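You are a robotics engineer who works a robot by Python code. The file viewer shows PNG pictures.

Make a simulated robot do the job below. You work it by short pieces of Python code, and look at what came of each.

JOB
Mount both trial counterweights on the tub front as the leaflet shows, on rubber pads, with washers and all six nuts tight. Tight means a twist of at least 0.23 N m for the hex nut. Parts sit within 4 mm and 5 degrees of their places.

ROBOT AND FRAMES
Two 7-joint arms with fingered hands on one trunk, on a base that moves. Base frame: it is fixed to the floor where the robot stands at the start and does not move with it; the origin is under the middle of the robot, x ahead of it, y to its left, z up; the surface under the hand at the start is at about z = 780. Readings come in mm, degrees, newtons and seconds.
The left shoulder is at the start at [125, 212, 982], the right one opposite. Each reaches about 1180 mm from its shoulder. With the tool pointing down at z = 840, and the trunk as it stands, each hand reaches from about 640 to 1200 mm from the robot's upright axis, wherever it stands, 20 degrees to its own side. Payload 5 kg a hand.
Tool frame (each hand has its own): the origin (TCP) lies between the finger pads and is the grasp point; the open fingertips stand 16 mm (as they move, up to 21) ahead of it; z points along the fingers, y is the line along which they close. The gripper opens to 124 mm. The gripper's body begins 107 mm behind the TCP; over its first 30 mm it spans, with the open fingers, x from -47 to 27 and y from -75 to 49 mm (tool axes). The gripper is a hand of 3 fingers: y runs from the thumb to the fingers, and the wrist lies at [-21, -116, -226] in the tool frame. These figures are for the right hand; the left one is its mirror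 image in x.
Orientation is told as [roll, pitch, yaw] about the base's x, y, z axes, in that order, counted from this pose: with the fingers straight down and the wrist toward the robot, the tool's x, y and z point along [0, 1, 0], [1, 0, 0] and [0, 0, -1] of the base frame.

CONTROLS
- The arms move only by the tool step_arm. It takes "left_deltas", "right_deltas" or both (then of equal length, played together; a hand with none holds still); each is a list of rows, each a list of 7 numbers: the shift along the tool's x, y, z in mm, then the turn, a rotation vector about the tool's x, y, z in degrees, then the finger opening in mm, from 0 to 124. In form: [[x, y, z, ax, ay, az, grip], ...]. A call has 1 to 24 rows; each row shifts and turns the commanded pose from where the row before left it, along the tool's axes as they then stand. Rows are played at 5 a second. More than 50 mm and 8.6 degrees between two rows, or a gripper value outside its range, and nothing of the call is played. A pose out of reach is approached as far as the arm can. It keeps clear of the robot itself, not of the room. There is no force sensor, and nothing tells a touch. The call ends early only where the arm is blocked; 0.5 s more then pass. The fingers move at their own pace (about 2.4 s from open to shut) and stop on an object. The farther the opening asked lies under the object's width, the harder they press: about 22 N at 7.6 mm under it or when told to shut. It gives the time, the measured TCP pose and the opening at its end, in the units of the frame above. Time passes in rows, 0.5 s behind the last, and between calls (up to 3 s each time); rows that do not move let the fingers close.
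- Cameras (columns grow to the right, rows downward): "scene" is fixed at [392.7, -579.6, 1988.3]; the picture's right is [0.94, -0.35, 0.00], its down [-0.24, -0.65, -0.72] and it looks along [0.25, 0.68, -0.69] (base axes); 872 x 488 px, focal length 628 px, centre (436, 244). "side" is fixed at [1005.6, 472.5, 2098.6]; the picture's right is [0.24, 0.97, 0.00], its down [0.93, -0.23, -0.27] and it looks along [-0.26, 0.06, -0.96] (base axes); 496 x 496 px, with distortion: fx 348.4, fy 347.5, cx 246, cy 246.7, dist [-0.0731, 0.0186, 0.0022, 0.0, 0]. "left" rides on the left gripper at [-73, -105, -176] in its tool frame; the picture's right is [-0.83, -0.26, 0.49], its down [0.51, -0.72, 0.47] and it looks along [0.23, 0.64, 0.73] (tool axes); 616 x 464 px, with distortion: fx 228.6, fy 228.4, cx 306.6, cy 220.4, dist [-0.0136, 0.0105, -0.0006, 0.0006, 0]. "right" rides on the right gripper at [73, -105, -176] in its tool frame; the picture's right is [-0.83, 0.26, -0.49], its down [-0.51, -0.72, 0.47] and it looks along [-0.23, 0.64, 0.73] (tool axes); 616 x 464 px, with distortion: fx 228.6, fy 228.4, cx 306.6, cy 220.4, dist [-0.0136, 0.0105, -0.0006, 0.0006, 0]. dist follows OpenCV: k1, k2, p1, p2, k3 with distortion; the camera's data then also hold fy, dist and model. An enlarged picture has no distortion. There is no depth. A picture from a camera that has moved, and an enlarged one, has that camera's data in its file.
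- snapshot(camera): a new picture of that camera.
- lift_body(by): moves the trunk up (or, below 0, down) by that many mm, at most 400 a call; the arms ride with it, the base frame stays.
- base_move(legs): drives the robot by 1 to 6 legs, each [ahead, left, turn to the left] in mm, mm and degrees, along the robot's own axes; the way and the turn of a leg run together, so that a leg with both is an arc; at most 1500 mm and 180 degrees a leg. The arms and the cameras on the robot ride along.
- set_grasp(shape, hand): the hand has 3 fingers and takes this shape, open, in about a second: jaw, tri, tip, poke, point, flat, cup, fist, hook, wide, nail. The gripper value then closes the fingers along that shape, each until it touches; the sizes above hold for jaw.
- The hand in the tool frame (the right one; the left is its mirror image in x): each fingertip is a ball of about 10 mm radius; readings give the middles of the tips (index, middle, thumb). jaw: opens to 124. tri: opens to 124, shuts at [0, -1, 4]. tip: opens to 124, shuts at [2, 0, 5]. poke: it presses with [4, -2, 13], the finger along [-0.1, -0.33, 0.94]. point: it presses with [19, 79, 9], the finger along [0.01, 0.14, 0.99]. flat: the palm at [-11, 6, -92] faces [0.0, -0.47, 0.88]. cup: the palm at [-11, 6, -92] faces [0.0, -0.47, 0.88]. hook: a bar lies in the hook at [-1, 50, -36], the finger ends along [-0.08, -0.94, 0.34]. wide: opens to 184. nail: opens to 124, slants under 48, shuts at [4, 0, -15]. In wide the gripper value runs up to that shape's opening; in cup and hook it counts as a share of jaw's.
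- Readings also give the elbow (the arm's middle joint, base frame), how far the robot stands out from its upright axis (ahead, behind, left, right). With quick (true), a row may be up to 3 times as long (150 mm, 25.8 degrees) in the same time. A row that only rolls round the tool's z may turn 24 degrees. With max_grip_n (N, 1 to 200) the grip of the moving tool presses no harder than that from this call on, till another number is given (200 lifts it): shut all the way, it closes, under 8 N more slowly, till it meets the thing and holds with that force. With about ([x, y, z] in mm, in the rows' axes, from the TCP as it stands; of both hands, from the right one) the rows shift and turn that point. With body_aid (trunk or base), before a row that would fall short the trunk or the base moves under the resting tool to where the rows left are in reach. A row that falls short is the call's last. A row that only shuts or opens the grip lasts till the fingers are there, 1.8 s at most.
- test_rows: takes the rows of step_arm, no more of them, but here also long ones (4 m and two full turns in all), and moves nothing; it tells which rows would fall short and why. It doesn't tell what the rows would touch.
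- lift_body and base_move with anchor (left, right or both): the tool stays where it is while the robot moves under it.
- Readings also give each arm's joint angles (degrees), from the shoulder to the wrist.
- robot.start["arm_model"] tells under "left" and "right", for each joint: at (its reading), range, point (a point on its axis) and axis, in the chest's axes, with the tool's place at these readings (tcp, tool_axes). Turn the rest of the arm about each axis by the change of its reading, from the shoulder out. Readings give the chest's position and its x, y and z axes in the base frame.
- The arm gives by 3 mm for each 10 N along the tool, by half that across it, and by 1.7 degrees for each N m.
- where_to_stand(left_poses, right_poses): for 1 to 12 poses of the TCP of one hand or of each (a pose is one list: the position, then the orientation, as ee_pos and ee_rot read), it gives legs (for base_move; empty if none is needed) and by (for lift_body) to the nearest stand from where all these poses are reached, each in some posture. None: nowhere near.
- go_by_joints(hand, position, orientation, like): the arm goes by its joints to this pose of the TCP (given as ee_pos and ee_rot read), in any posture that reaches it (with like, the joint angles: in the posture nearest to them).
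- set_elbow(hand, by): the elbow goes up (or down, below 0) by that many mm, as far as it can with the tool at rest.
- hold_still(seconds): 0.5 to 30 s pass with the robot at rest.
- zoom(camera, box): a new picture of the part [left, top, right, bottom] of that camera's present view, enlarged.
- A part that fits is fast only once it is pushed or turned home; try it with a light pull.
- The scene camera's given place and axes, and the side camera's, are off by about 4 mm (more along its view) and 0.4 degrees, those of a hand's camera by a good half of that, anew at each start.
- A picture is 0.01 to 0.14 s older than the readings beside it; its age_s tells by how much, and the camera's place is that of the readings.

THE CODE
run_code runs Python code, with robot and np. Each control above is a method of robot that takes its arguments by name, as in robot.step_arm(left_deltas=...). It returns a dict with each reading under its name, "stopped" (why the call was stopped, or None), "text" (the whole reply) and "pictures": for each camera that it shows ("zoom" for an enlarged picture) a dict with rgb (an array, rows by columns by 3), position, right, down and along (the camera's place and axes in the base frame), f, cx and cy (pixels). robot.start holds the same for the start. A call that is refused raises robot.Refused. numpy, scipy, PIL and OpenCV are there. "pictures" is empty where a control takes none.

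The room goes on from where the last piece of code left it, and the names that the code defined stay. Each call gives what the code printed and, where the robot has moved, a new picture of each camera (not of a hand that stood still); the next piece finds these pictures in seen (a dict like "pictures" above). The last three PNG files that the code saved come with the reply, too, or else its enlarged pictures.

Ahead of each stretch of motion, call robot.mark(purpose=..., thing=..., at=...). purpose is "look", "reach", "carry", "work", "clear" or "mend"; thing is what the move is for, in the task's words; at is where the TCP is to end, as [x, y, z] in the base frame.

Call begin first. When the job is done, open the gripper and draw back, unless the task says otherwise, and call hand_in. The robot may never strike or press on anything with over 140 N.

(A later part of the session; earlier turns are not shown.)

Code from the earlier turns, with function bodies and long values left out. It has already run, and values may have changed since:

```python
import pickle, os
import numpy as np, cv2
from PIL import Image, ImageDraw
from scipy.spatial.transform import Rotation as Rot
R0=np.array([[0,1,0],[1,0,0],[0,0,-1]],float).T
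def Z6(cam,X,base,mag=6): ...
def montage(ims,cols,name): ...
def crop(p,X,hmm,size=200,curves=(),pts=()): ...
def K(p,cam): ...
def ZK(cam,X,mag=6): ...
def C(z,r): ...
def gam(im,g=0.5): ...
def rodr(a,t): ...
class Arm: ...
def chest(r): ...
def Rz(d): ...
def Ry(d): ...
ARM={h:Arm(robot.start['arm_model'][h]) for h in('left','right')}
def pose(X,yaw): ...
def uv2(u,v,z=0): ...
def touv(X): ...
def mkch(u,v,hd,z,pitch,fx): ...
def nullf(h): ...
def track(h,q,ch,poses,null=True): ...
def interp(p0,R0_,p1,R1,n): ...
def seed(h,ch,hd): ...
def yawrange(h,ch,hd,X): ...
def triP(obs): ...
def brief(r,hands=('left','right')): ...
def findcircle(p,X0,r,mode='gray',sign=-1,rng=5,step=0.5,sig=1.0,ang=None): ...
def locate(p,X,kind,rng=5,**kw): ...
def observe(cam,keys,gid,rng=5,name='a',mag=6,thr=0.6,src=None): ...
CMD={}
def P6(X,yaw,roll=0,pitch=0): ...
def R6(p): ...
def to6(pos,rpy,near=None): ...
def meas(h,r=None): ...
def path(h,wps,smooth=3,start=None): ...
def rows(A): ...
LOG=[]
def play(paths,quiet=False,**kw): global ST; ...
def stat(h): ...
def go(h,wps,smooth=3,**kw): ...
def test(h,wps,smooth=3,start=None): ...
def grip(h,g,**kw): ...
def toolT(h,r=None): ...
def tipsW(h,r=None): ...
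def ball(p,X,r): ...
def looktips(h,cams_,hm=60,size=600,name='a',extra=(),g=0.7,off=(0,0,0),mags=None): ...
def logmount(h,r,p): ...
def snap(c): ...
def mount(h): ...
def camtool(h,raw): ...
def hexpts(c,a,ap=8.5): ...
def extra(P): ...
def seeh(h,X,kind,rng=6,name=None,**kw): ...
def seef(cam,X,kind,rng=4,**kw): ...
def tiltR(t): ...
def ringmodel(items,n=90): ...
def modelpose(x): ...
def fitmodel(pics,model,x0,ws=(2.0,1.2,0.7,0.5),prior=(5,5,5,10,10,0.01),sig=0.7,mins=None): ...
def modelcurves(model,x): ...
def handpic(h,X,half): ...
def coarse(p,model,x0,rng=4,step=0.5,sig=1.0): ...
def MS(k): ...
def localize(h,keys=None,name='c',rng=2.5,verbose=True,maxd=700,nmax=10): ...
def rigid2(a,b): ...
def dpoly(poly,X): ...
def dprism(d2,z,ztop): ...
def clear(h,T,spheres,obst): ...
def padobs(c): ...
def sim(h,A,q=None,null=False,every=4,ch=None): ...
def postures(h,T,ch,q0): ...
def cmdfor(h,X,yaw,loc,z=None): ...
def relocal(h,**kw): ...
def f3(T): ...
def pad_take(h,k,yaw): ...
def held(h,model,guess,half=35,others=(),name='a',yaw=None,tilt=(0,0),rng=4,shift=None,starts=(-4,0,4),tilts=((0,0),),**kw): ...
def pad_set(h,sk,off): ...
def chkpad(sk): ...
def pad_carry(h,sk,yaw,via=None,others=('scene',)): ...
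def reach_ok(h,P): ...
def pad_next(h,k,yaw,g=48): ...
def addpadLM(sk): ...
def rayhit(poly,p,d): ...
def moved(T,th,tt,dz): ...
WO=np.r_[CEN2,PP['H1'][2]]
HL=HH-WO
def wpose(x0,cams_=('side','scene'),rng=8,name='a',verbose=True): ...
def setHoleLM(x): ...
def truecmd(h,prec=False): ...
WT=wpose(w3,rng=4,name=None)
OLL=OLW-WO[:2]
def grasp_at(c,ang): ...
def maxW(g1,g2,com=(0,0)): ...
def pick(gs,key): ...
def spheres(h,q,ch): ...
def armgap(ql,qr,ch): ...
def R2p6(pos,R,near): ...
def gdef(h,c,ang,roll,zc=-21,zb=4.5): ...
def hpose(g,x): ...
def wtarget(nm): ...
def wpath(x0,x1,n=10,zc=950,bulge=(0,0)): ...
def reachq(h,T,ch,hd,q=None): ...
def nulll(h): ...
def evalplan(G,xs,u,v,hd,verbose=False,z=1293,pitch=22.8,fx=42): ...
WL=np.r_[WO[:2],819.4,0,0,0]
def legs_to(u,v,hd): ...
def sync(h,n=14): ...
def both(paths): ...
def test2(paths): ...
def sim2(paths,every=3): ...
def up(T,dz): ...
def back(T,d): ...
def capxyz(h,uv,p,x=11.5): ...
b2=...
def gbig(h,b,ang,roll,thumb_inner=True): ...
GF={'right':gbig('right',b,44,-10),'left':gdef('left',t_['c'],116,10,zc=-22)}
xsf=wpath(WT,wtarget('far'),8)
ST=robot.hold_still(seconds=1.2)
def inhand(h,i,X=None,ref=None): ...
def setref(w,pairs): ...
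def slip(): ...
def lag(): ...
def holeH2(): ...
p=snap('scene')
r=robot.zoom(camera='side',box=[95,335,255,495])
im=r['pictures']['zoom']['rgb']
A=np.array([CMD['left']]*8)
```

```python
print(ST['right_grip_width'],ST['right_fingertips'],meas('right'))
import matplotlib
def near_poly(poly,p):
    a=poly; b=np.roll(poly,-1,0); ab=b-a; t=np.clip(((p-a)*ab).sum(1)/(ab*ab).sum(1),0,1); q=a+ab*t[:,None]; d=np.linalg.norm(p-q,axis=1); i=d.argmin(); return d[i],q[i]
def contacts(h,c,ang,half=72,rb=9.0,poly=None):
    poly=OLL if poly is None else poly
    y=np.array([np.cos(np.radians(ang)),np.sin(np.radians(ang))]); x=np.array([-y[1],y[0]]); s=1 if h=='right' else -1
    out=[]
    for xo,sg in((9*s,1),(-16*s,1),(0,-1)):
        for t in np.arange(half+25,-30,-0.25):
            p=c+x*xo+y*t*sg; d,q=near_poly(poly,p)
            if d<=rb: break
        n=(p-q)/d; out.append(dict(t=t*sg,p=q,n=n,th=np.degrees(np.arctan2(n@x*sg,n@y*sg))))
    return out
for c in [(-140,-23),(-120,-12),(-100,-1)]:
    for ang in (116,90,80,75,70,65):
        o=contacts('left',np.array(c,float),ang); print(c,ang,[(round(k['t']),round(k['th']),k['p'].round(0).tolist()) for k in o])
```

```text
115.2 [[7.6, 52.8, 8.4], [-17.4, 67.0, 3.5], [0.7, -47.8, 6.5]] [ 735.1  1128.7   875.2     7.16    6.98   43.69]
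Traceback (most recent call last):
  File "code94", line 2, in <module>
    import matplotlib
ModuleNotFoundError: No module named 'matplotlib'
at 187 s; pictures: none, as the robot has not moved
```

```python
def near_poly(poly,p):
    a=poly; b=np.roll(poly,-1,0); ab=b-a; t=np.clip(((p-a)*ab).sum(1)/(ab*ab).sum(1),0,1); q=a+ab*t[:,None]; d=np.linalg.norm(p-q,axis=1); i=d.argmin(); return d[i],q[i]
def contacts(h,c,ang,half=72,rb=9.0,poly=None):
    poly=OLL if poly is None else poly
    y=np.array([np.cos(np.radians(ang)),np.sin(np.radians(ang))]); x=np.array([-y[1],y[0]]); s=1 if h=='right' else -1
    out=[]
    for xo,sg in((9*s,1),(-16*s,1),(0,-1)):
        for t in np.arange(half+25,-30,-0.25):
            p=c+x*xo+y*t*sg; d,q=near_poly(poly,p)
            if d<=rb: break
        n=(p-q)/d; out.append(dict(t=t*sg,p=q,n=n,th=np.degrees(np.arctan2(n@x*sg,n@y*sg))))
    return out
for c in [(-140,-23),(-120,-12),(-100,-1)]:
    for ang in (116,90,80,75,70,65):
        o=contacts('left',np.array(c,float),ang); print(c,ang,[(round(k['t']),round(k['th']),k['p'].round(0).tolist()) for k in o])
print(WT,len(xsf),xsf[0],xsf[-1])
for ang in (85,75,70):
  for roll in (10,0):
    G=dict(GF); G['left']=gdef('left',np.array([-120,-12.]),ang,roll)
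    print(ang,roll,evalplan(G,xsf,311,309,42.6)[:2])
G=dict(GF); G['left']=gdef('left',np.array([-120,-12.]),72,0); evalplan(G,xsf,311,309,42.6,verbose=True); print(ARM['left'].rng.T)
ims=[]
for h,cam in(('left','left'),('left','side'),('left','scene'),('right','right'),('right','side'),('right','scene')):
    X=meas(h)[:3]; base=K(snap(cam),cam); p=K(Z6(cam,X,base,6 if cam in('side','scene') else 1.6),cam); p=dict(p,rgb=gam(p['rgb'],0.6)); ims.append(crop(p,X,90,450)[0])
montage(ims,3,'a')
```

```text
(-140, -23) 116 [(33, 4, [-142.0, 3.0]), (32, 1, [-164.0, -9.0]), (-34, 15, [-131.0, -46.0])]
(-140, -23) 90 [(42, 30, [-127.0, 12.0]), (28, 27, [-152.0, -3.0]), (-43, 41, [-146.0, -59.0])]
(-140, -23) 80 [(49, 40, [-118.0, 16.0]), (29, 40, [-146.0, 0.0]), (-51, 51, [-155.0, -66.0])]
(-140, -23) 75 [(54, 45, [-113.0, 19.0]), (30, 45, [-143.0, 2.0]), (-58, 56, [-161.0, -72.0])]
(-140, -23) 70 [(60, 50, [-106.0, 23.0]), (31, 50, [-140.0, 4.0]), (-66, 61, [-168.0, -78.0])]
(-140, -23) 65 [(68, 55, [-98.0, 28.0]), (33, 55, [-136.0, 6.0]), (-90, 78, [-185.0, -100.0])]
(-120, -12) 116 [(33, 4, [-122.0, 14.0]), (32, 4, [-144.0, 2.0]), (-32, -1, [-109.0, -33.0])]
(-120, -12) 90 [(42, 30, [-107.0, 23.0]), (28, 30, [-132.0, 9.0]), (-36, 41, [-126.0, -42.0])]
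(-120, -12) 80 [(50, 40, [-98.0, 28.0]), (29, 40, [-126.0, 12.0]), (-44, 51, [-133.0, -48.0])]
(-120, -12) 75 [(55, 45, [-93.0, 31.0]), (30, 45, [-123.0, 13.0]), (-49, 56, [-138.0, -53.0])]
(-120, -12) 70 [(61, 50, [-86.0, 34.0]), (32, 50, [-120.0, 15.0]), (-56, 61, [-145.0, -58.0])]
(-120, -12) 65 [(69, 54, [-78.0, 39.0]), (34, 55, [-116.0, 18.0]), (-67, 66, [-154.0, -66.0])]
(-100, -1) 116 [(34, 4, [-102.0, 25.0]), (32, 4, [-124.0, 13.0]), (-34, -1, [-89.0, -24.0])]
(-100, -1) 90 [(43, 30, [-87.0, 34.0]), (29, 30, [-112.0, 20.0]), (-38, 25, [-104.0, -31.0])]
(-100, -1) 80 [(50, 39, [-78.0, 39.0]), (30, 40, [-106.0, 23.0]), (-42, 35, [-111.0, -34.0])]
(-100, -1) 75 [(55, 44, [-73.0, 42.0]), (30, 45, [-103.0, 25.0]), (-44, 40, [-115.0, -36.0])]
(-100, -1) 70 [(61, 49, [-66.0, 46.0]), (32, 50, [-100.0, 27.0]), (-48, 45, [-120.0, -38.0])]
(-100, -1) 65 [(69, 54, [-58.0, 50.0]), (34, 55, [-95.0, 29.0]), (-56, 66, [-129.0, -45.0])]
[ 590.49 1129.78  859.53   -0.      0.06   -0.24] 11 [ 590.49 1129.78  859.53   -0.      0.06   -0.24] [927.08 607.54 887.4    0.     0.   -94.98]
85 10 (9, 100)
85 0 (9, 70)
75 10 (9, 120)
75 0 (9, 90)
70 10 (9, 129)
70 0 (9, 101)
[ 590. 1130.  860.   -0.] L [ 87.  58. -85. 111.  33. -77.  91.] R [ 92.   9. -83.  63.  42. -56.  66.] 96 ('cam', 'wrist') [1118, 1165]
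[ 590. 1130.  950.   -0.] L [ 93.  60. -82. 115.  40. -83.  87.] R [ 97.  11. -81.  68.  46. -62.  65.] 96 ('cam', 'wrist') [1160, 1199]
[ 633. 1065.  950.  -12.] L [ 94.  57. -83. 116.  40. -79.  80.] R [ 95.  22. -81.  83.  40. -71.  79.] 98 ('cam', 'wrist') [1153, 1194]
[675. 999. 950. -24.] L [ 94.  53. -83. 115.  41. -74.  73.] R [ 93.  31. -80.  95.  37. -79.  91.] 100 ('cam', 'wrist') [1150, 1188]
[717. 934. 950. -36.] L [ 95.  47. -84. 112.  43. -70.  65.] R [ 91.  40. -79. 103.  36. -87. 100.] 102 ('cam', 'wrist') [1150, 1184]
[759. 869. 950. -48.] L [ 97.  41. -85. 108.  47. -65.  56.] R [ 90.  47. -78. 110.  36. -93. 110.] 104 ('cam', 'wrist') [1154, 1181]
[801. 803. 950. -59.] L [ 98.  34. -86. 102.  52. -60.  45.] R [ 88.  54. -78. 115.  37. -98. 119.] 107 ('cam', 'wrist') [1165, 1181]
[843. 738. 950. -71.] L [ 99.  25. -87.  94.  59. -56.  33.] R [  88.   61.  -78.  119.   39. -102.  127.] 107 ('cam', 'cam') [1181, 1183]
[885. 673. 950. -83.] L [100.  16. -88.  83.  68. -52.  18.] R [  88.   67.  -79.  121.   43. -105.  136.] 107 ('cam', 'cam') [1199, 1185]
[927. 608. 950. -95.] L [100.   4. -87.  69.  78. -51.  -1.] R [  89.   72.  -80.  121.   47. -106.  144.] 107 ('cam', 'cam') [1216, 1184]
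[927. 608. 887. -95.] L [ 96.   4. -88.  66.  77. -47.  -3.] R [  86.   70.  -85.  118.   43. -101.  147.] 107 ('cam', 'cam') [1200, 1151]
[[ -66.  -23. -147.    2. -164. -115. -172.]
 [ 170.  147.  147.  144.  164.  115.  172.]]
at 187 s; pictures: a.png
```

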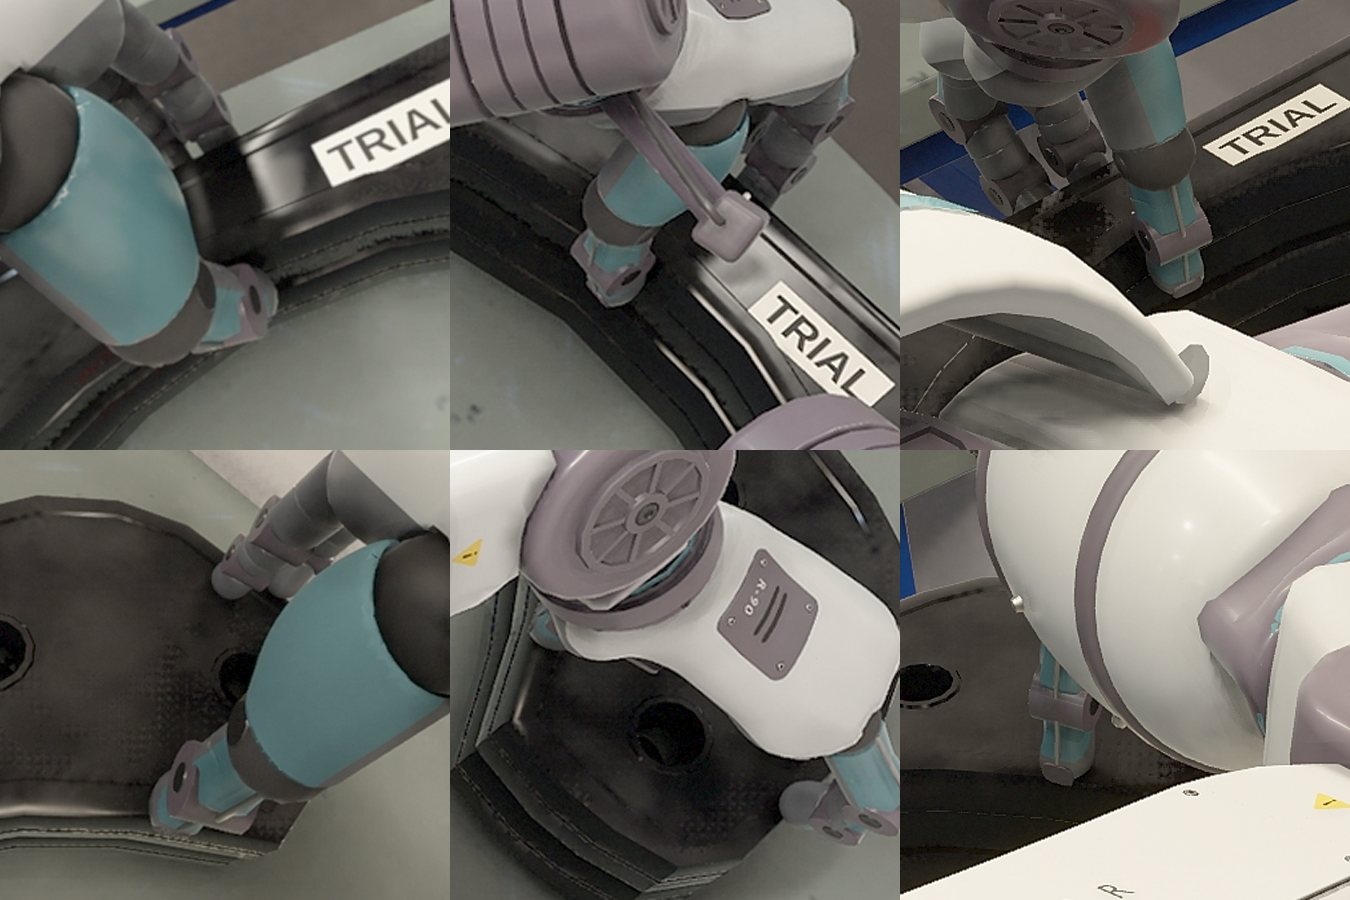

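```python
wc=np.array([588,1129.5,859.4,0,0,-1.])
gl=gdef('left',np.array([-123,-14.]),76,0,zc=-20); TLt=hpose(gl,wc); print(TLt)
robot.mark(purpose='mend',thing='top counterweight',at=[float(v) for v in TLt[:3]])
L0=CMD['left'][:6].copy(); L0[2]=847
Lh=L0+(TLt-L0)*0.5
play({'left':path('left',[(L0,0,6),(Lh,0,10,5)],smooth=1),'right':path('right',[(up(CMD['right'],8),165,10,8,3)],smooth=1)},max_grip_n=200)
ST=robot.hold_still(seconds=0.8); stat('left')
```

```text
[ 466.71 1117.13  843.9     0.      0.     75.  ]
t 189.3 left at [ 463.2  1117.1   847.3     2.     -4.48   97.44] err [-3.31  0.45  1.85 -0.17 -0.    2.07] grip 47.2 tips [[-5.1, 39.3, 5.0], [16.4, 32.6, 4.2], [-7.2, -31.1, 2.7]] q [87.5, 54.8, -86.5, 110.2, 33.4, -91.3, 116.5] elbow [12.3, 1067.6, 1161.1]
t 189.3 right at [ 732.1  1128.7   874.8     7.21    6.78   43.81] err [-2.03  0.59  1.41 -0.01 -0.19  0.06] grip 164.8 tips [[9.4, 90.8, -9.9], [-16.1, 92.0, -9.5], [0.8, -93.0, -10.3]] q [95.5, 10.1, -86.3, 64.8, 45.6, -56.3, 67.4] elbow [714.7, 564.4, 1149.4]
t 190.1 left at [ 464.   1116.3   847.      2.12   -4.45   97.74] err [-2.51 -0.35  1.55 -0.05  0.02  2.36] grip 47.1 tips [[-5.7, 38.7, 4.6], [16.1, 32.8, 5.1], [-6.1, -29.9, 2.8]] q [87.5, 54.7, -86.4, 110.1, 33.5, -91.5, 116.7] elbow [16.3, 1068.5, 1161.6]
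at 190 s; pictures: scene, right, left, side
```

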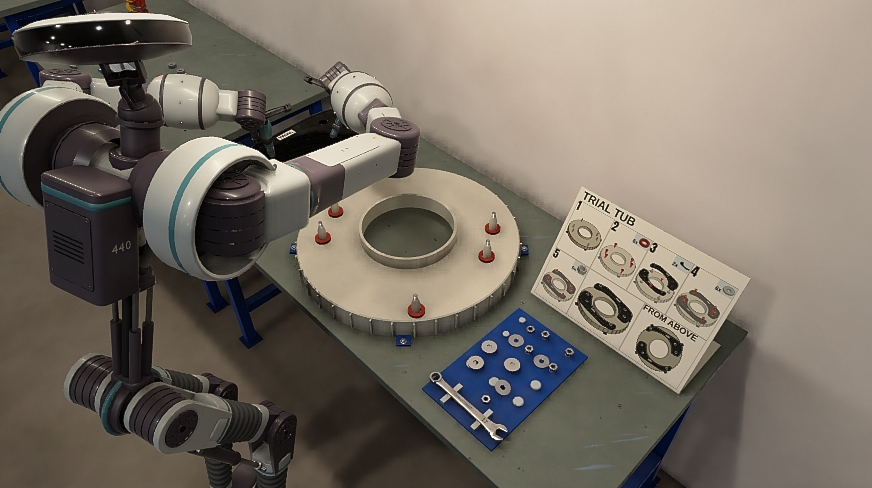

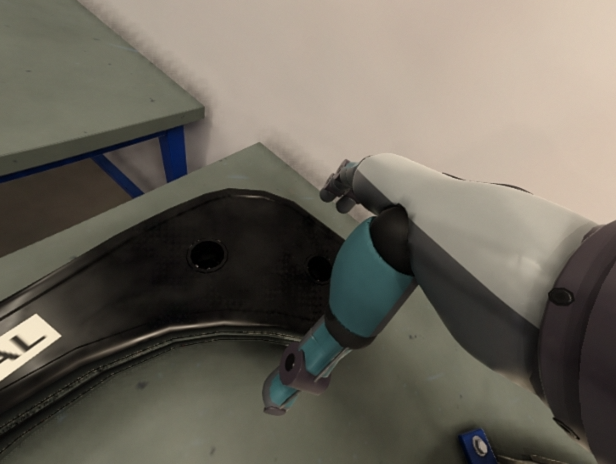

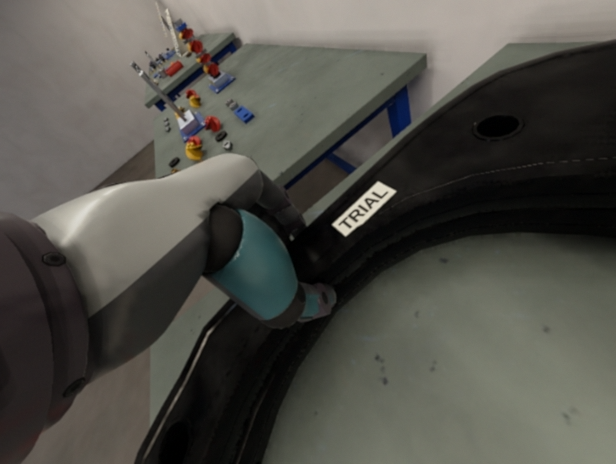

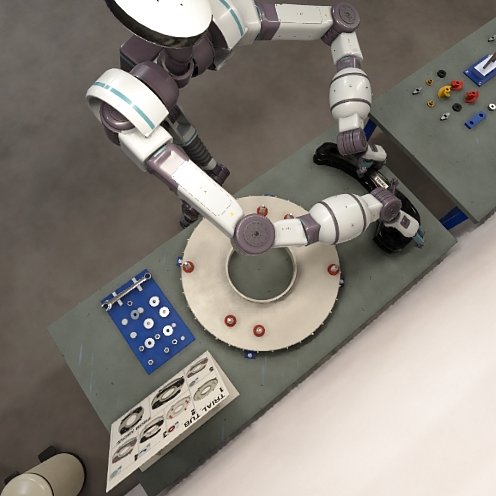

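```python
play({'left':path('left',[(TLt,0,10,5)],smooth=1)})
ST=robot.hold_still(seconds=0.8); stat('left')
w=wpose(wc,cams_=('side','scene','right'))
```

```text
t 191.5 left at [ 464.5  1119.1   847.9     0.57   -0.21   78.9 ] err [-2.21  1.97  4.    0.57 -0.21  3.9 ] grip 48.3 tips [[-3.9, 41.7, 5.2], [15.6, 30.1, 4.4], [-15.1, -30.3, 3.0]] q [89.9, 57.5, -89.0, 110.6, 33.8, -81.0, 99.0] elbow [-5.9, 1070.1, 1177.1]
t 192.3 left at [ 464.4  1118.7   848.      0.55   -0.31   78.8 ] err [-2.31  1.57  4.1   0.55 -0.31  3.8 ] grip 47.8 tips [[-3.9, 41.7, 5.2], [15.1, 30.6, 4.1], [-15.1, -30.3, 3.0]] q [89.8, 57.5, -89.0, 110.7, 33.7, -80.9, 99.0] elbow [-7.2, 1066.2, 1176.0]
weight [ 592.3  1124.13  859.5     0.15   -0.26   -3.22] n 3 res 0.17 holes z [860.23 859.95 858.11]
at 192 s; pictures: scene, left, side, a.png
```

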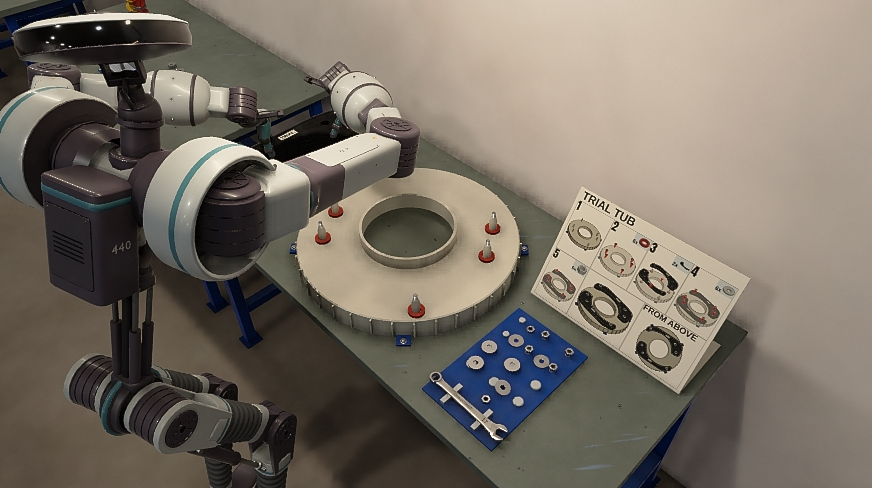

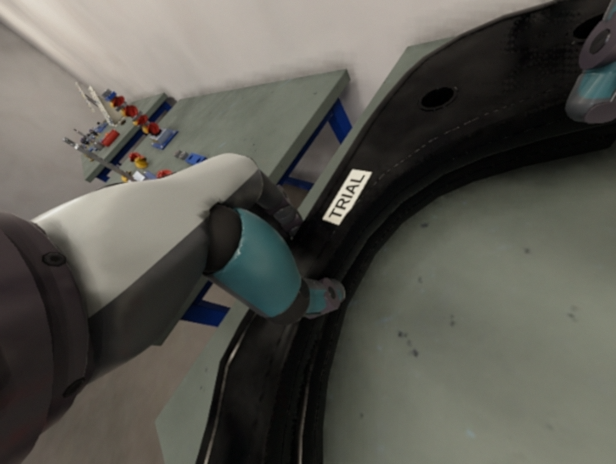

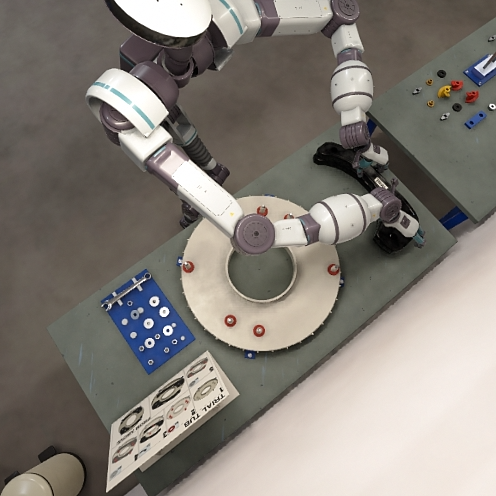

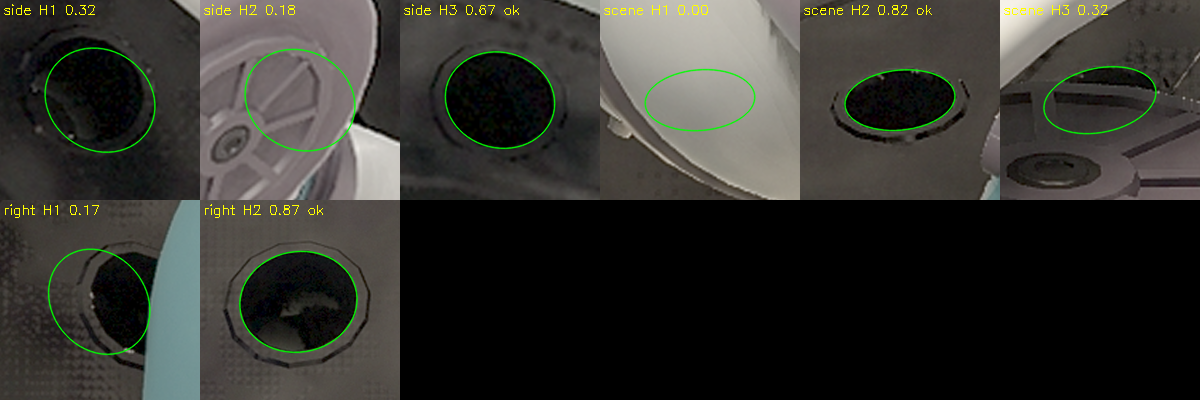

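```python
wc=np.array([592.3,1124.1,859.4,0,0,-3.2])
gr=gdef('right',b2['c']-13.5*np.array([np.cos(np.radians(44)),np.sin(np.radians(44))]),44,10,zc=-22.5,zb=3.5); TRt=hpose(gr,wc); print(TRt)
robot.mark(purpose='mend',thing='top counterweight',at=[float(v) for v in TRt[:3]])
go('right',[(np.r_[TRt[:2],860,TRt[3:]],160,14),(TRt,150,10)],smooth=2)
grip('right',0)
ST=robot.hold_still(seconds=1.5); stat('right'); stat('left')
```

```text
[ 740.05 1108.23  840.     -7.57   -6.53   40.8 ]
t 194.1 right at [ 743.1  1110.2   843.4    -7.17   -7.01   40.34] err [ 3.05  1.97  3.4   0.4  -0.47 -0.46] grip 153.9 tips [[7.6, 83.3, -5.4], [-14.9, 79.9, -4.6], [1.1, -65.1, 1.3]] q [98.0, 2.6, -94.2, 58.1, 40.6, -69.6, 67.2] elbow [679.2, 614.2, 1164.0]
t 195.1 right at [ 744.3  1110.5   845.3    -6.91   -7.01   40.12] err [ 4.25  2.27  5.3   0.66 -0.47 -0.68] grip 139.0 tips [[6.6, 82.5, -3.2], [-14.5, 73.7, 1.2], [0.2, -63.3, 3.0]] q [98.1, 2.6, -94.2, 58.2, 40.3, -69.7, 67.6] elbow [680.0, 617.6, 1164.5]
t 196.6 right at [ 744.4  1110.4   845.2    -6.91   -7.01   40.12] err [ 4.35  2.17  5.2   0.66 -0.47 -0.68] grip 138.9 tips [[6.3, 81.3, -3.2], [-16.4, 75.0, 0.9], [0.2, -63.3, 3.0]] q [98.2, 2.6, -94.2, 58.2, 40.3, -69.7, 67.6] elbow [680.0, 617.6, 1164.5]
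t 196.6 left at [ 464.3  1118.5   847.7     0.57   -0.22   78.6 ] err [-2.41  1.37  3.8   0.57 -0.22  3.6 ] grip 48.3 tips [[-3.9, 41.7, 5.2], [14.5, 30.7, 5.4], [-15.4, -30.3, 4.2]] q [90.0, 57.7, -88.9, 110.9, 33.8, -80.8, 98.6] elbow [-3.9, 1064.8, 1176.5]
at 197 s; pictures: scene, right, side
```

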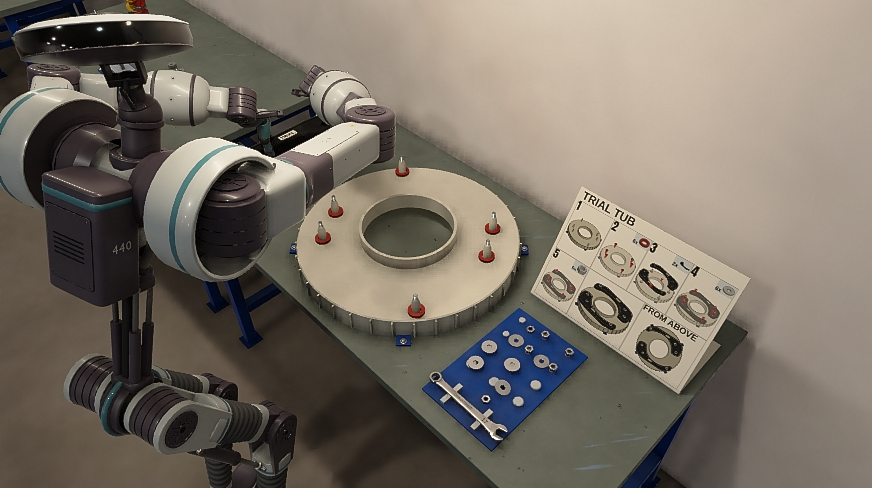

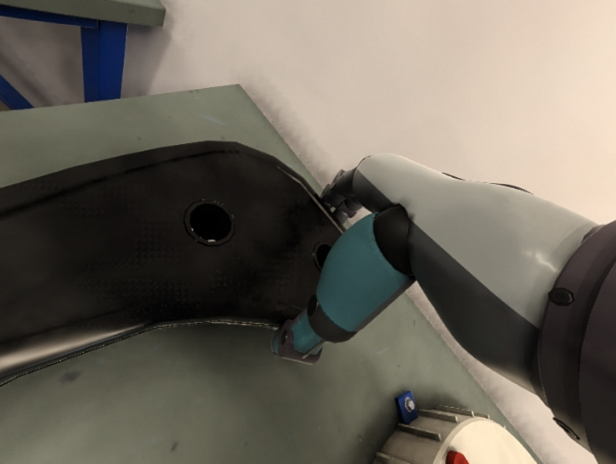

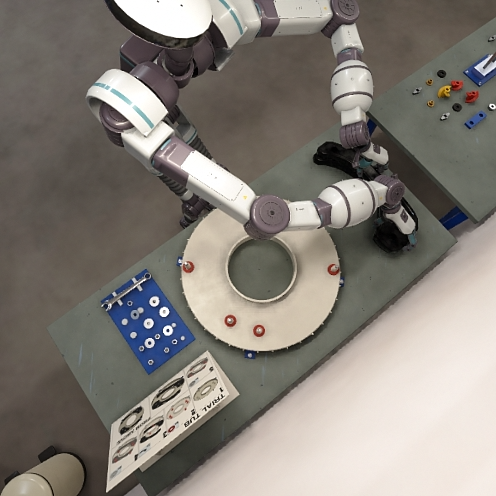

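```python
print(tipsW('right') if 'tipsW' in globals() else '')
def tipsw(h):
    m=meas(h); return m[:3]+np.array(ST[h+'_fingertips'])@R6(m).T
def inw(P,w): return (P-w[:3])@modelpose(w)
w=wpose(wc,cams_=('side','scene','right','left'),name='b')
for h in('left','right'):
    T=tipsw(h); print(h,T.round(1).tolist(),[ (inw(t,w).round(1).tolist(),round(near_poly(OLL,inw(t,w)[:2])[0],1),round(near_poly(OLL,inw(t,WL)[:2])[0],1)) for t in T])
ims=[]
T=tipsw('right')
for X,cam,m in((T[0],'right',3),(T[2],'right',3),(T[0],'side',6),(T[2],'left',4),(T[0],'left',4),(T[2],'side',6)):
    base=K(snap(cam),cam); p=K(Z6(cam,X,base,m),cam); p=dict(p,rgb=gam(p['rgb'],0.55)); ims.append(crop(p,X,55,450)[0])
montage(ims,3,'a')
```

```text
[[ 802.11 1168.01  848.56]
 [ 812.18 1146.32  848.28]
 [ 696.3  1069.34  841.22]]
weight [ 587.13 1123.29  859.45    1.3    -2.64   -5.06] n 3 res 0.31 holes z [866.75 863.89 845.67]
left [[476.4, 1158.7, 842.9], [456.2, 1151.5, 842.6], [473.4, 1085.8, 843.2]] [([-114.1, 25.1, -12.2], np.float64(5.6), np.float64(8.7)), ([-133.6, 16.2, -11.4], np.float64(7.5), np.float64(12.5)), ([-110.5, -47.7, -10.1], np.float64(12.7), np.float64(6.5))]
right [[802.1, 1168.0, 848.6], [812.2, 1146.3, 848.3], [696.3, 1069.3, 841.2]] [([209.5, 63.1, -21.8], np.float64(15.1), np.float64(8.0)), ([221.4, 42.4, -22.0], np.float64(15.7), np.float64(6.6)), ([112.6, -44.6, -22.0], np.float64(5.4), np.float64(19.7))]
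at 197 s; pictures: b.png, a.png
```

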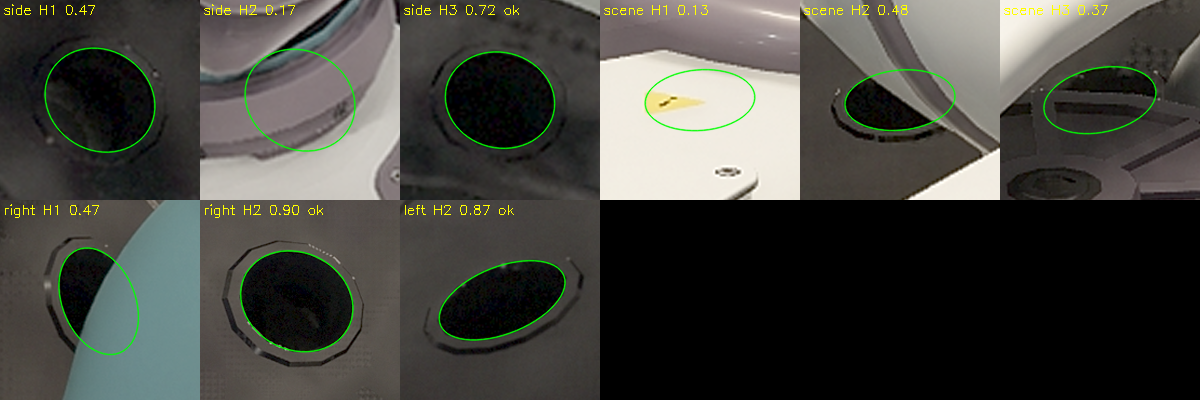

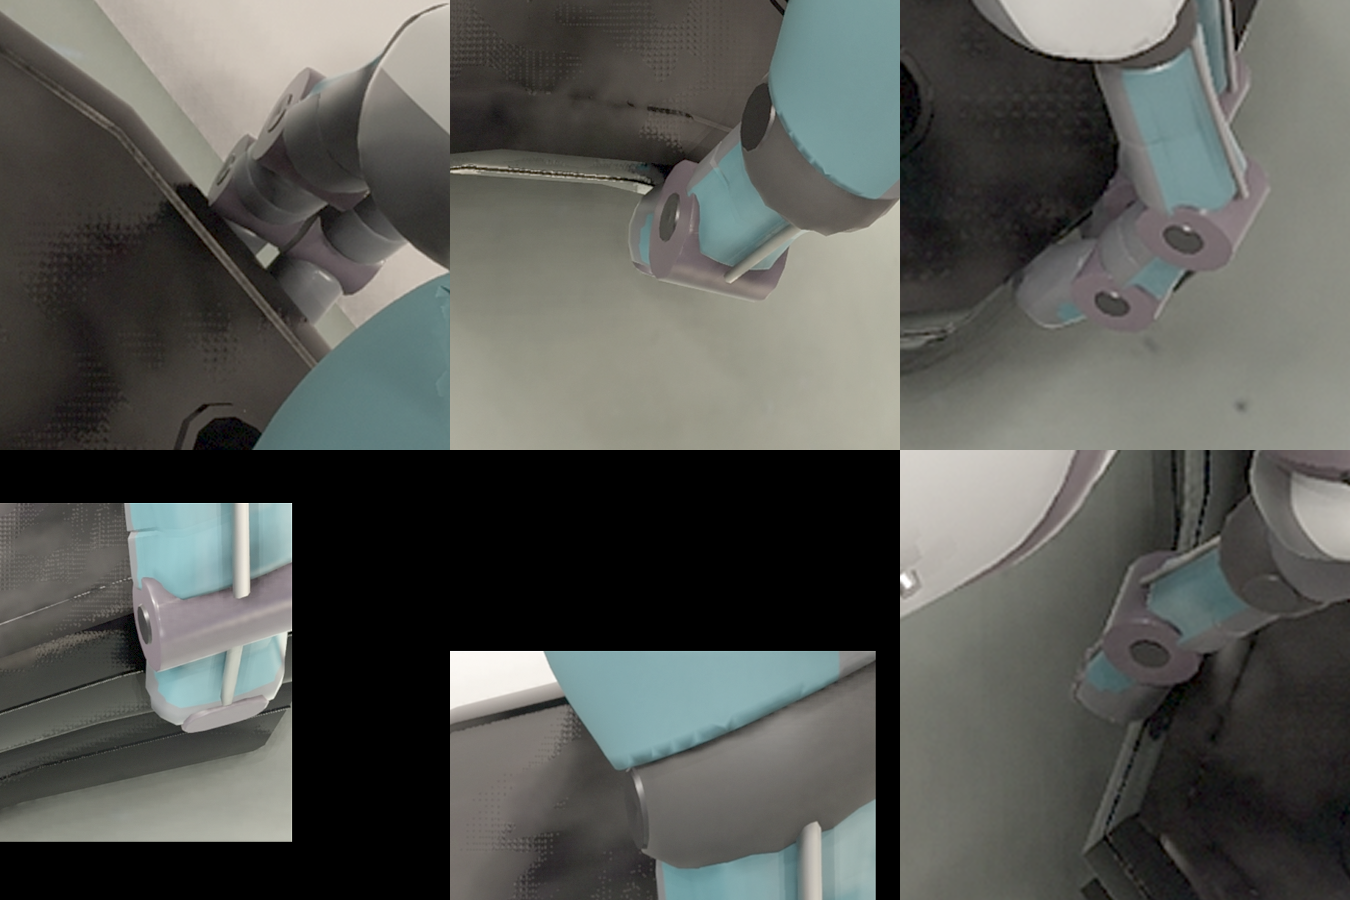

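```python
for h,c,m,r in LOG:
    if h=='right' and r['t']>150: print(r['t'],c.round(1),(m-c[:6]).round(1),r['right_grip_width'],r['right_fingertips'])
for h in('left','right'):
    T=tipsw(h); print(h,[ (inw(t,wc).round(1).tolist(),round(float(near_poly(OLL,inw(t,wc)[:2])[0]),1)) for t in T])
```

```text
163.4 [824.5 653.6 976.9   1.2   1.8  35.7 181. ] [ 0.1  3.2  2.8 -0.1 -0.2 -0.2] 180.1 [[9.8, 100.3, -16.2], [-15.7, 99.6, -17.6], [-1.0, -101.4, -18.2]]
167.6 [ 735.9 1153.1  892.4    5.5    8.4   56.8  166. ] [ 1.  -0.1  0.8  0.1 -0.1  0.2] 165.6 [[7.6, 91.7, -9.7], [-16.1, 93.9, -10.1], [-0.5, -95.2, -10.3]]
169.2 [ 727.4 1158.6  834.3    5.5    8.4   56.8  164. ] [ 1.7 -2.2 -0.3 -0.2  0.1  0.1] 165.9 [[7.5, 91.5, -9.8], [-15.8, 91.9, -8.7], [-0.3, -94.7, -10.9]]
171.3 [ 727.4 1158.6  834.3    5.5    8.4   56.8    0. ] [ 1.  -0.  -0.1  0.1  0.   0. ] 150.2 [[7.9, 84.2, -4.9], [-16.2, 76.0, 3.8], [-0.2, -91.4, -8.5]]
175.0 [ 734.1 1128.1  838.7    7.2    7.    43.8  174. ] [ 0.6 -1.2  0.  -0.1 -0.1  0.2] 175.5 [[9.1, 97.3, -15.1], [-15.4, 96.2, -14.2], [-0.2, -99.6, -16.6]]
179.0 [ 734.1 1128.1  838.7    7.2    7.    43.8    0. ] [ 2.5  1.5  2.   0.2 -0.1  0.1] 140.8 [[8.3, 82.1, -4.8], [-15.0, 77.0, 1.8], [0.2, -63.9, 1.7]]
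182.2 [ 734.1 1128.1  852.7    7.2    7.    43.8    0. ] [ 2.5 -0.  -7.9 -0.5  0.1 -0.2] 136.5 [[7.1, 80.4, -3.5], [-15.6, 74.0, 2.6], [-1.4, -65.4, 3.7]]
183.2 [ 734.1 1128.1  856.7    7.2    7.    43.8    0. ] [  4.3  -1.1 -10.3  -0.7   0.4  -0.2] 121.4 [[7.4, 80.9, -2.0], [-15.6, 74.0, 2.6], [-1.4, -65.4, 3.7]]
183.8 [ 734.1 1128.1  859.2    7.2    7.    43.8    0. ] [  2.9  -0.9 -11.1  -0.8   0.5  -0.3] 121.5 [[7.4, 80.9, -2.0], [-15.6, 74.0, 2.6], [-1.4, -65.4, 3.7]]
184.4 [ 734.1 1128.1  861.7    7.2    7.    43.8    0. ] [  2.4  -0.6 -13.1  -0.8   0.4  -0.3] 121.5 [[7.4, 80.9, -2.0], [-15.6, 74.8, 3.2], [-1.4, -65.4, 3.7]]
185.1 [ 734.1 1128.1  864.2    7.2    7.    43.8    0. ] [  0.6   0.4 -13.3  -0.9   0.5  -0.3] 121.5 [[7.6, 81.4, -3.1], [-15.6, 74.8, 3.2], [-1.0, -63.6, 2.8]]
185.9 [ 734.1 1128.1  865.4    7.2    7.    43.8    0. ] [ 0.6 -0.9  0.6 -0.2 -0.  -0.2] 119.8 [[8.4, 72.3, -0.1], [-17.2, 76.2, 2.8], [-2.1, -61.4, 3.6]]
189.3 [ 734.1 1128.1  873.4    7.2    7.    43.8  165. ] [-2.   0.6  1.4 -0.  -0.2  0.1] 164.8 [[9.4, 90.8, -9.9], [-16.1, 92.0, -9.5], [0.8, -93.0, -10.3]]
194.1 [ 740.1 1108.2  840.    -7.6   -6.5   40.8  150. ] [ 3.   2.   3.4  0.4 -0.5 -0.5] 153.9 [[7.6, 83.3, -5.4], [-14.9, 79.9, -4.6], [1.1, -65.1, 1.3]]
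195.1 [ 740.1 1108.2  840.    -7.6   -6.5   40.8    0. ] [ 4.2  2.3  5.3  0.7 -0.5 -0.7] 139.0 [[6.6, 82.5, -3.2], [-14.5, 73.7, 1.2], [0.2, -63.3, 3.0]]
left [([-117.7, 28.0, -16.5], 9.9), ([-137.4, 19.8, -16.8], 12.5), ([-116.6, -44.9, -16.2], 7.5)]
right [([207.0, 55.5, -10.8], 9.3), ([218.3, 34.5, -11.1], 9.3), ([106.9, -48.9, -18.2], 12.1)]
at 197 s; pictures: none, as the robot has not moved
```

```python
def gfrom(h,w,T=None):
    T=CMD[h][:6] if T is None else T
    Rw=modelpose(w); return dict(R=Rw.T@R6(T),t=Rw.T@(T[:3]-w[:3]),ang=T[5]-w[5])
xsf=wpath(wc,wtarget('far'),8)
for roll in(10,0,-10):
    G={'left':gfrom('left',wc),'right':gdef('right',b2['c']-13.5*np.array([np.cos(np.radians(44)),np.sin(np.radians(44))]),44,roll,zc=-28,zb=3.5)}
    print(roll,evalplan(G,xsf,311,309,42.6,verbose=(roll==10))[:2])
T=tipsw('right'); ims=[]
O3=np.c_[np.vstack([OLL,OLL[:1]]),np.zeros(len(OLL)+1)]
def wcurves(w,dzs=(0,)): return [w[:3]+(O3+[0,0,dz])@modelpose(w).T for dz in dzs]
for X,cam,m in((T[2],'right',3),(T[2],'left',3),(T[2],'side',6),(T[0],'right',3),(T[0],'side',6),(T[0],'left',3)):
    base=K(snap(cam),cam); p=K(Z6(cam,X,base,m),cam); p=dict(p,rgb=gam(p['rgb'],0.55)); ims.append(crop(p,X,45,450,curves=wcurves(wc,(0,-40)),pts=T)[0])
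montage(ims,3,'a')
```

```text
[ 592. 1124.  859.   -3.] L [ 87.  58. -85. 111.  33. -79.  94.] R [ 95.   3. -88.  58.  36. -72.  64.] 55 ('cam', 'wrist') [1164, 1136]
[ 592. 1124.  950.   -3.] L [ 93.  60. -82. 115.  40. -85.  90.] R [100.   5. -85.  64.  39. -78.  62.] 55 ('cam', 'wrist') [1198, 1179]
[ 634. 1060.  950.  -15.] L [ 93.  57. -82. 116.  40. -81.  84.] R [ 99.  15. -85.  77.  38. -88.  73.] 55 ('cam', 'wrist') [1193, 1173]
[676. 995. 950. -26.] L [ 94.  52. -83. 115.  41. -77.  77.] R [ 98.  24. -85.  88.  39. -96.  83.] 56 ('cam', 'wrist') [1187, 1171]
[718. 930. 950. -38.] L [ 95.  47. -84. 113.  42. -73.  69.] R [  98.   32.  -85.   96.   41. -102.   93.] 57 ('cam', 'wrist') [1182, 1177]
[760. 866. 950. -49.] L [ 96.  41. -85. 108.  45. -68.  61.] R [  99.   40.  -88.  102.   45. -106.  103.] 58 ('cam', 'wrist') [1179, 1192]
[802. 801. 950. -61.] L [ 98.  34. -86. 103.  49. -63.  51.] R [ 101.   47.  -91.  106.   51. -108.  113.] 60 ('cam', 'wrist') [1178, 1214]
[843. 737. 950. -72.] L [ 99.  25. -87.  95.  55. -58.  40.] R [ 104.   54.  -96.  109.   56. -109.  122.] 63 ('cam', 'wrist') [1180, 1237]
[885. 672. 950. -84.] L [100.  16. -87.  85.  63. -54.  26.] R [ 108.   60. -101.  111.   61. -109.  129.] 65 ('cam', 'wrist') [1183, 1257]
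[927. 608. 950. -95.] L [100.   5. -87.  71.  73. -51.   8.] R [ 112.   66. -106.  111.   66. -109.  136.] 66 ('cam', 'wrist') [1184, 1272]
[927. 608. 887. -95.] L [ 97.   4. -89.  68.  71. -47.   7.] R [ 110.   63. -111.  108.   64. -102.  138.] 67 ('cam', 'wrist') [1152, 1260]
10 (6, 55)
0 (7, 72)
-10 (9, 95)
at 197 s; pictures: a.png
```

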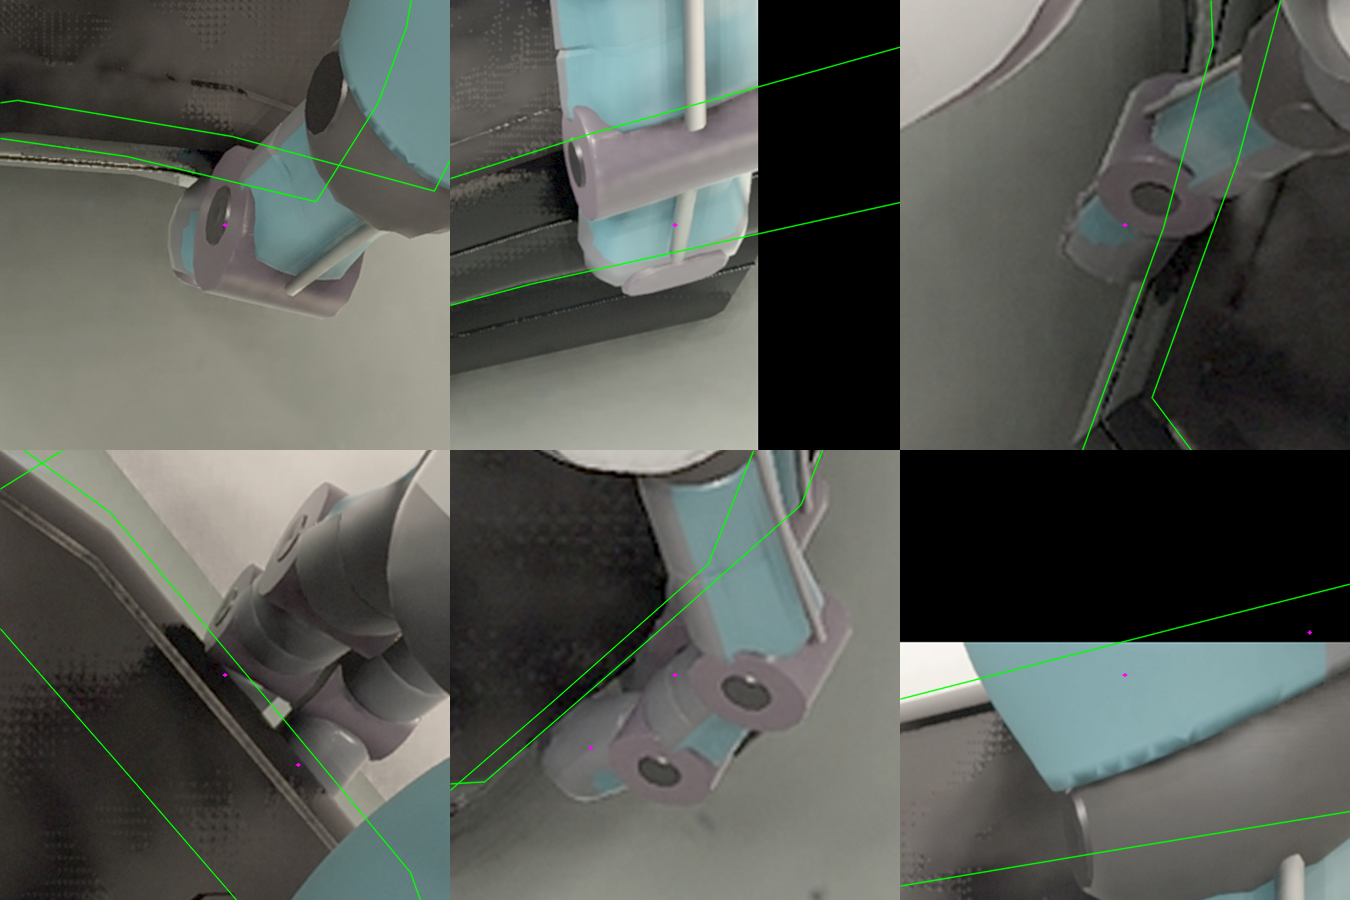

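```python
def gdef2(h,c,ang,roll,pitch,zt):
    """TCP at c, zt under the top; pitch>0 lowers the finger side"""
    R=Rz(ang)@R0@Rot.from_euler('y',-roll,degrees=True).as_matrix()@Rot.from_euler('x',pitch,degrees=True).as_matrix()
    return dict(R=R,t=np.r_[c,zt],ang=ang)
d43=np.array([np.cos(np.radians(43)),np.sin(np.radians(43))])
gr=gdef2('right',np.array([160,-0.])-10*d43+3*np.array([-d43[1],d43[0]]),43,0,2,-23.0); TRt=hpose(gr,wc); print(TRt)
tp=np.array([[7.5,80.5,-3],[-15.5,75,1.5],[0,-63,3]]); print([(q.round(1).tolist(),round(float(near_poly(OLL,q[:2])[0]),1)) for q in gr['t']+tp@gr['R'].T])
assert (gr['t']+tp@gr['R'].T)[0,2]<-21
robot.mark(purpose='mend',thing='top counterweight',at=[float(v) for v in TRt[:3]])
grip('right',164)
go('right',[(TRt,164,5,5)],smooth=1)
grip('right',0)
ST=robot.hold_still(seconds=1.5); stat('right'); stat('left')
for h in('left','right'):
    T=tipsw(h); print(h,[ (inw(t,wc).round(1).tolist(),round(float(near_poly(OLL,inw(t,wc)[:2])[0]),1)) for t in T])
```

```text
[ 742.45 1111.07  836.4    -1.28    1.54   39.8 ]
[([204.4, 55.8, -22.8], 7.2), ([216.0, 35.1, -27.1], 7.5), ([104.5, -47.6, -23.8], 12.5)]
t 198.9 right at [ 741.1  1108.8   839.7    -7.59   -6.81   40.78] err [ 1.05  0.57 -0.3  -0.02 -0.28 -0.02] grip 165.3 tips [[8.4, 91.1, -9.6], [-14.9, 91.4, -9.1], [-0.5, -92.4, -10.4]] q [97.9, 2.6, -94.2, 58.1, 41.0, -69.6, 66.7] elbow [679.2, 615.7, 1164.7]
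t 200.0 right at [ 742.1  1110.9   836.5    -1.58    1.41   40.11] err [-0.35 -0.17  0.1  -0.3  -0.12  0.31] grip 165.3 tips [[8.4, 91.1, -9.6], [-14.9, 91.4, -9.1], [-0.5, -92.4, -10.4]] q [96.2, 6.0, -90.5, 59.7, 44.2, -63.6, 67.9] elbow [696.7, 590.3, 1149.9]
t 202.2 right at [ 747.6  1111.6   837.9    -0.95    1.16   39.3 ] err [ 5.15  0.53  1.5   0.33 -0.38 -0.5 ] grip 134.0 tips [[7.6, 75.3, -0.1], [-15.5, 66.9, 4.6], [0.1, -69.9, -0.2]] q [96.2, 6.2, -90.5, 59.7, 43.5, -63.4, 68.8] elbow [694.3, 593.9, 1153.6]
t 203.7 right at [ 747.6  1111.7   838.1    -0.87    1.22   39.3 ] err [ 5.15  0.63  1.7   0.41 -0.31 -0.5 ] grip 132.6 tips [[7.6, 75.3, -0.1], [-15.5, 66.9, 4.6], [0.1, -69.9, -0.2]] q [96.2, 6.3, -90.5, 59.7, 43.4, -63.3, 68.8] elbow [694.3, 593.9, 1153.6]
t 203.7 left at [ 464.4  1118.3   847.7     0.55   -0.32   78.4 ] err [-2.31  1.17  3.8   0.55 -0.32  3.4 ] grip 48.3 tips [[-5.3, 42.7, 4.6], [14.3, 31.1, 4.9], [-13.6, -30.3, 4.3]] q [90.0, 57.8, -89.0, 110.9, 33.9, -80.5, 98.4] elbow [-7.5, 1066.1, 1178.3]
left [([-115.9, 28.6, -15.8], 9.5), ([-137.0, 20.0, -16.3], 12.5), ([-118.3, -44.8, -16.3], 6.8)]
right [([206.1, 52.7, -23.2], 7.2), ([215.4, 30.0, -27.7], 4.6), ([104.2, -50.8, -19.3], 15.3)]
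at 204 s; pictures: scene, right, side
```

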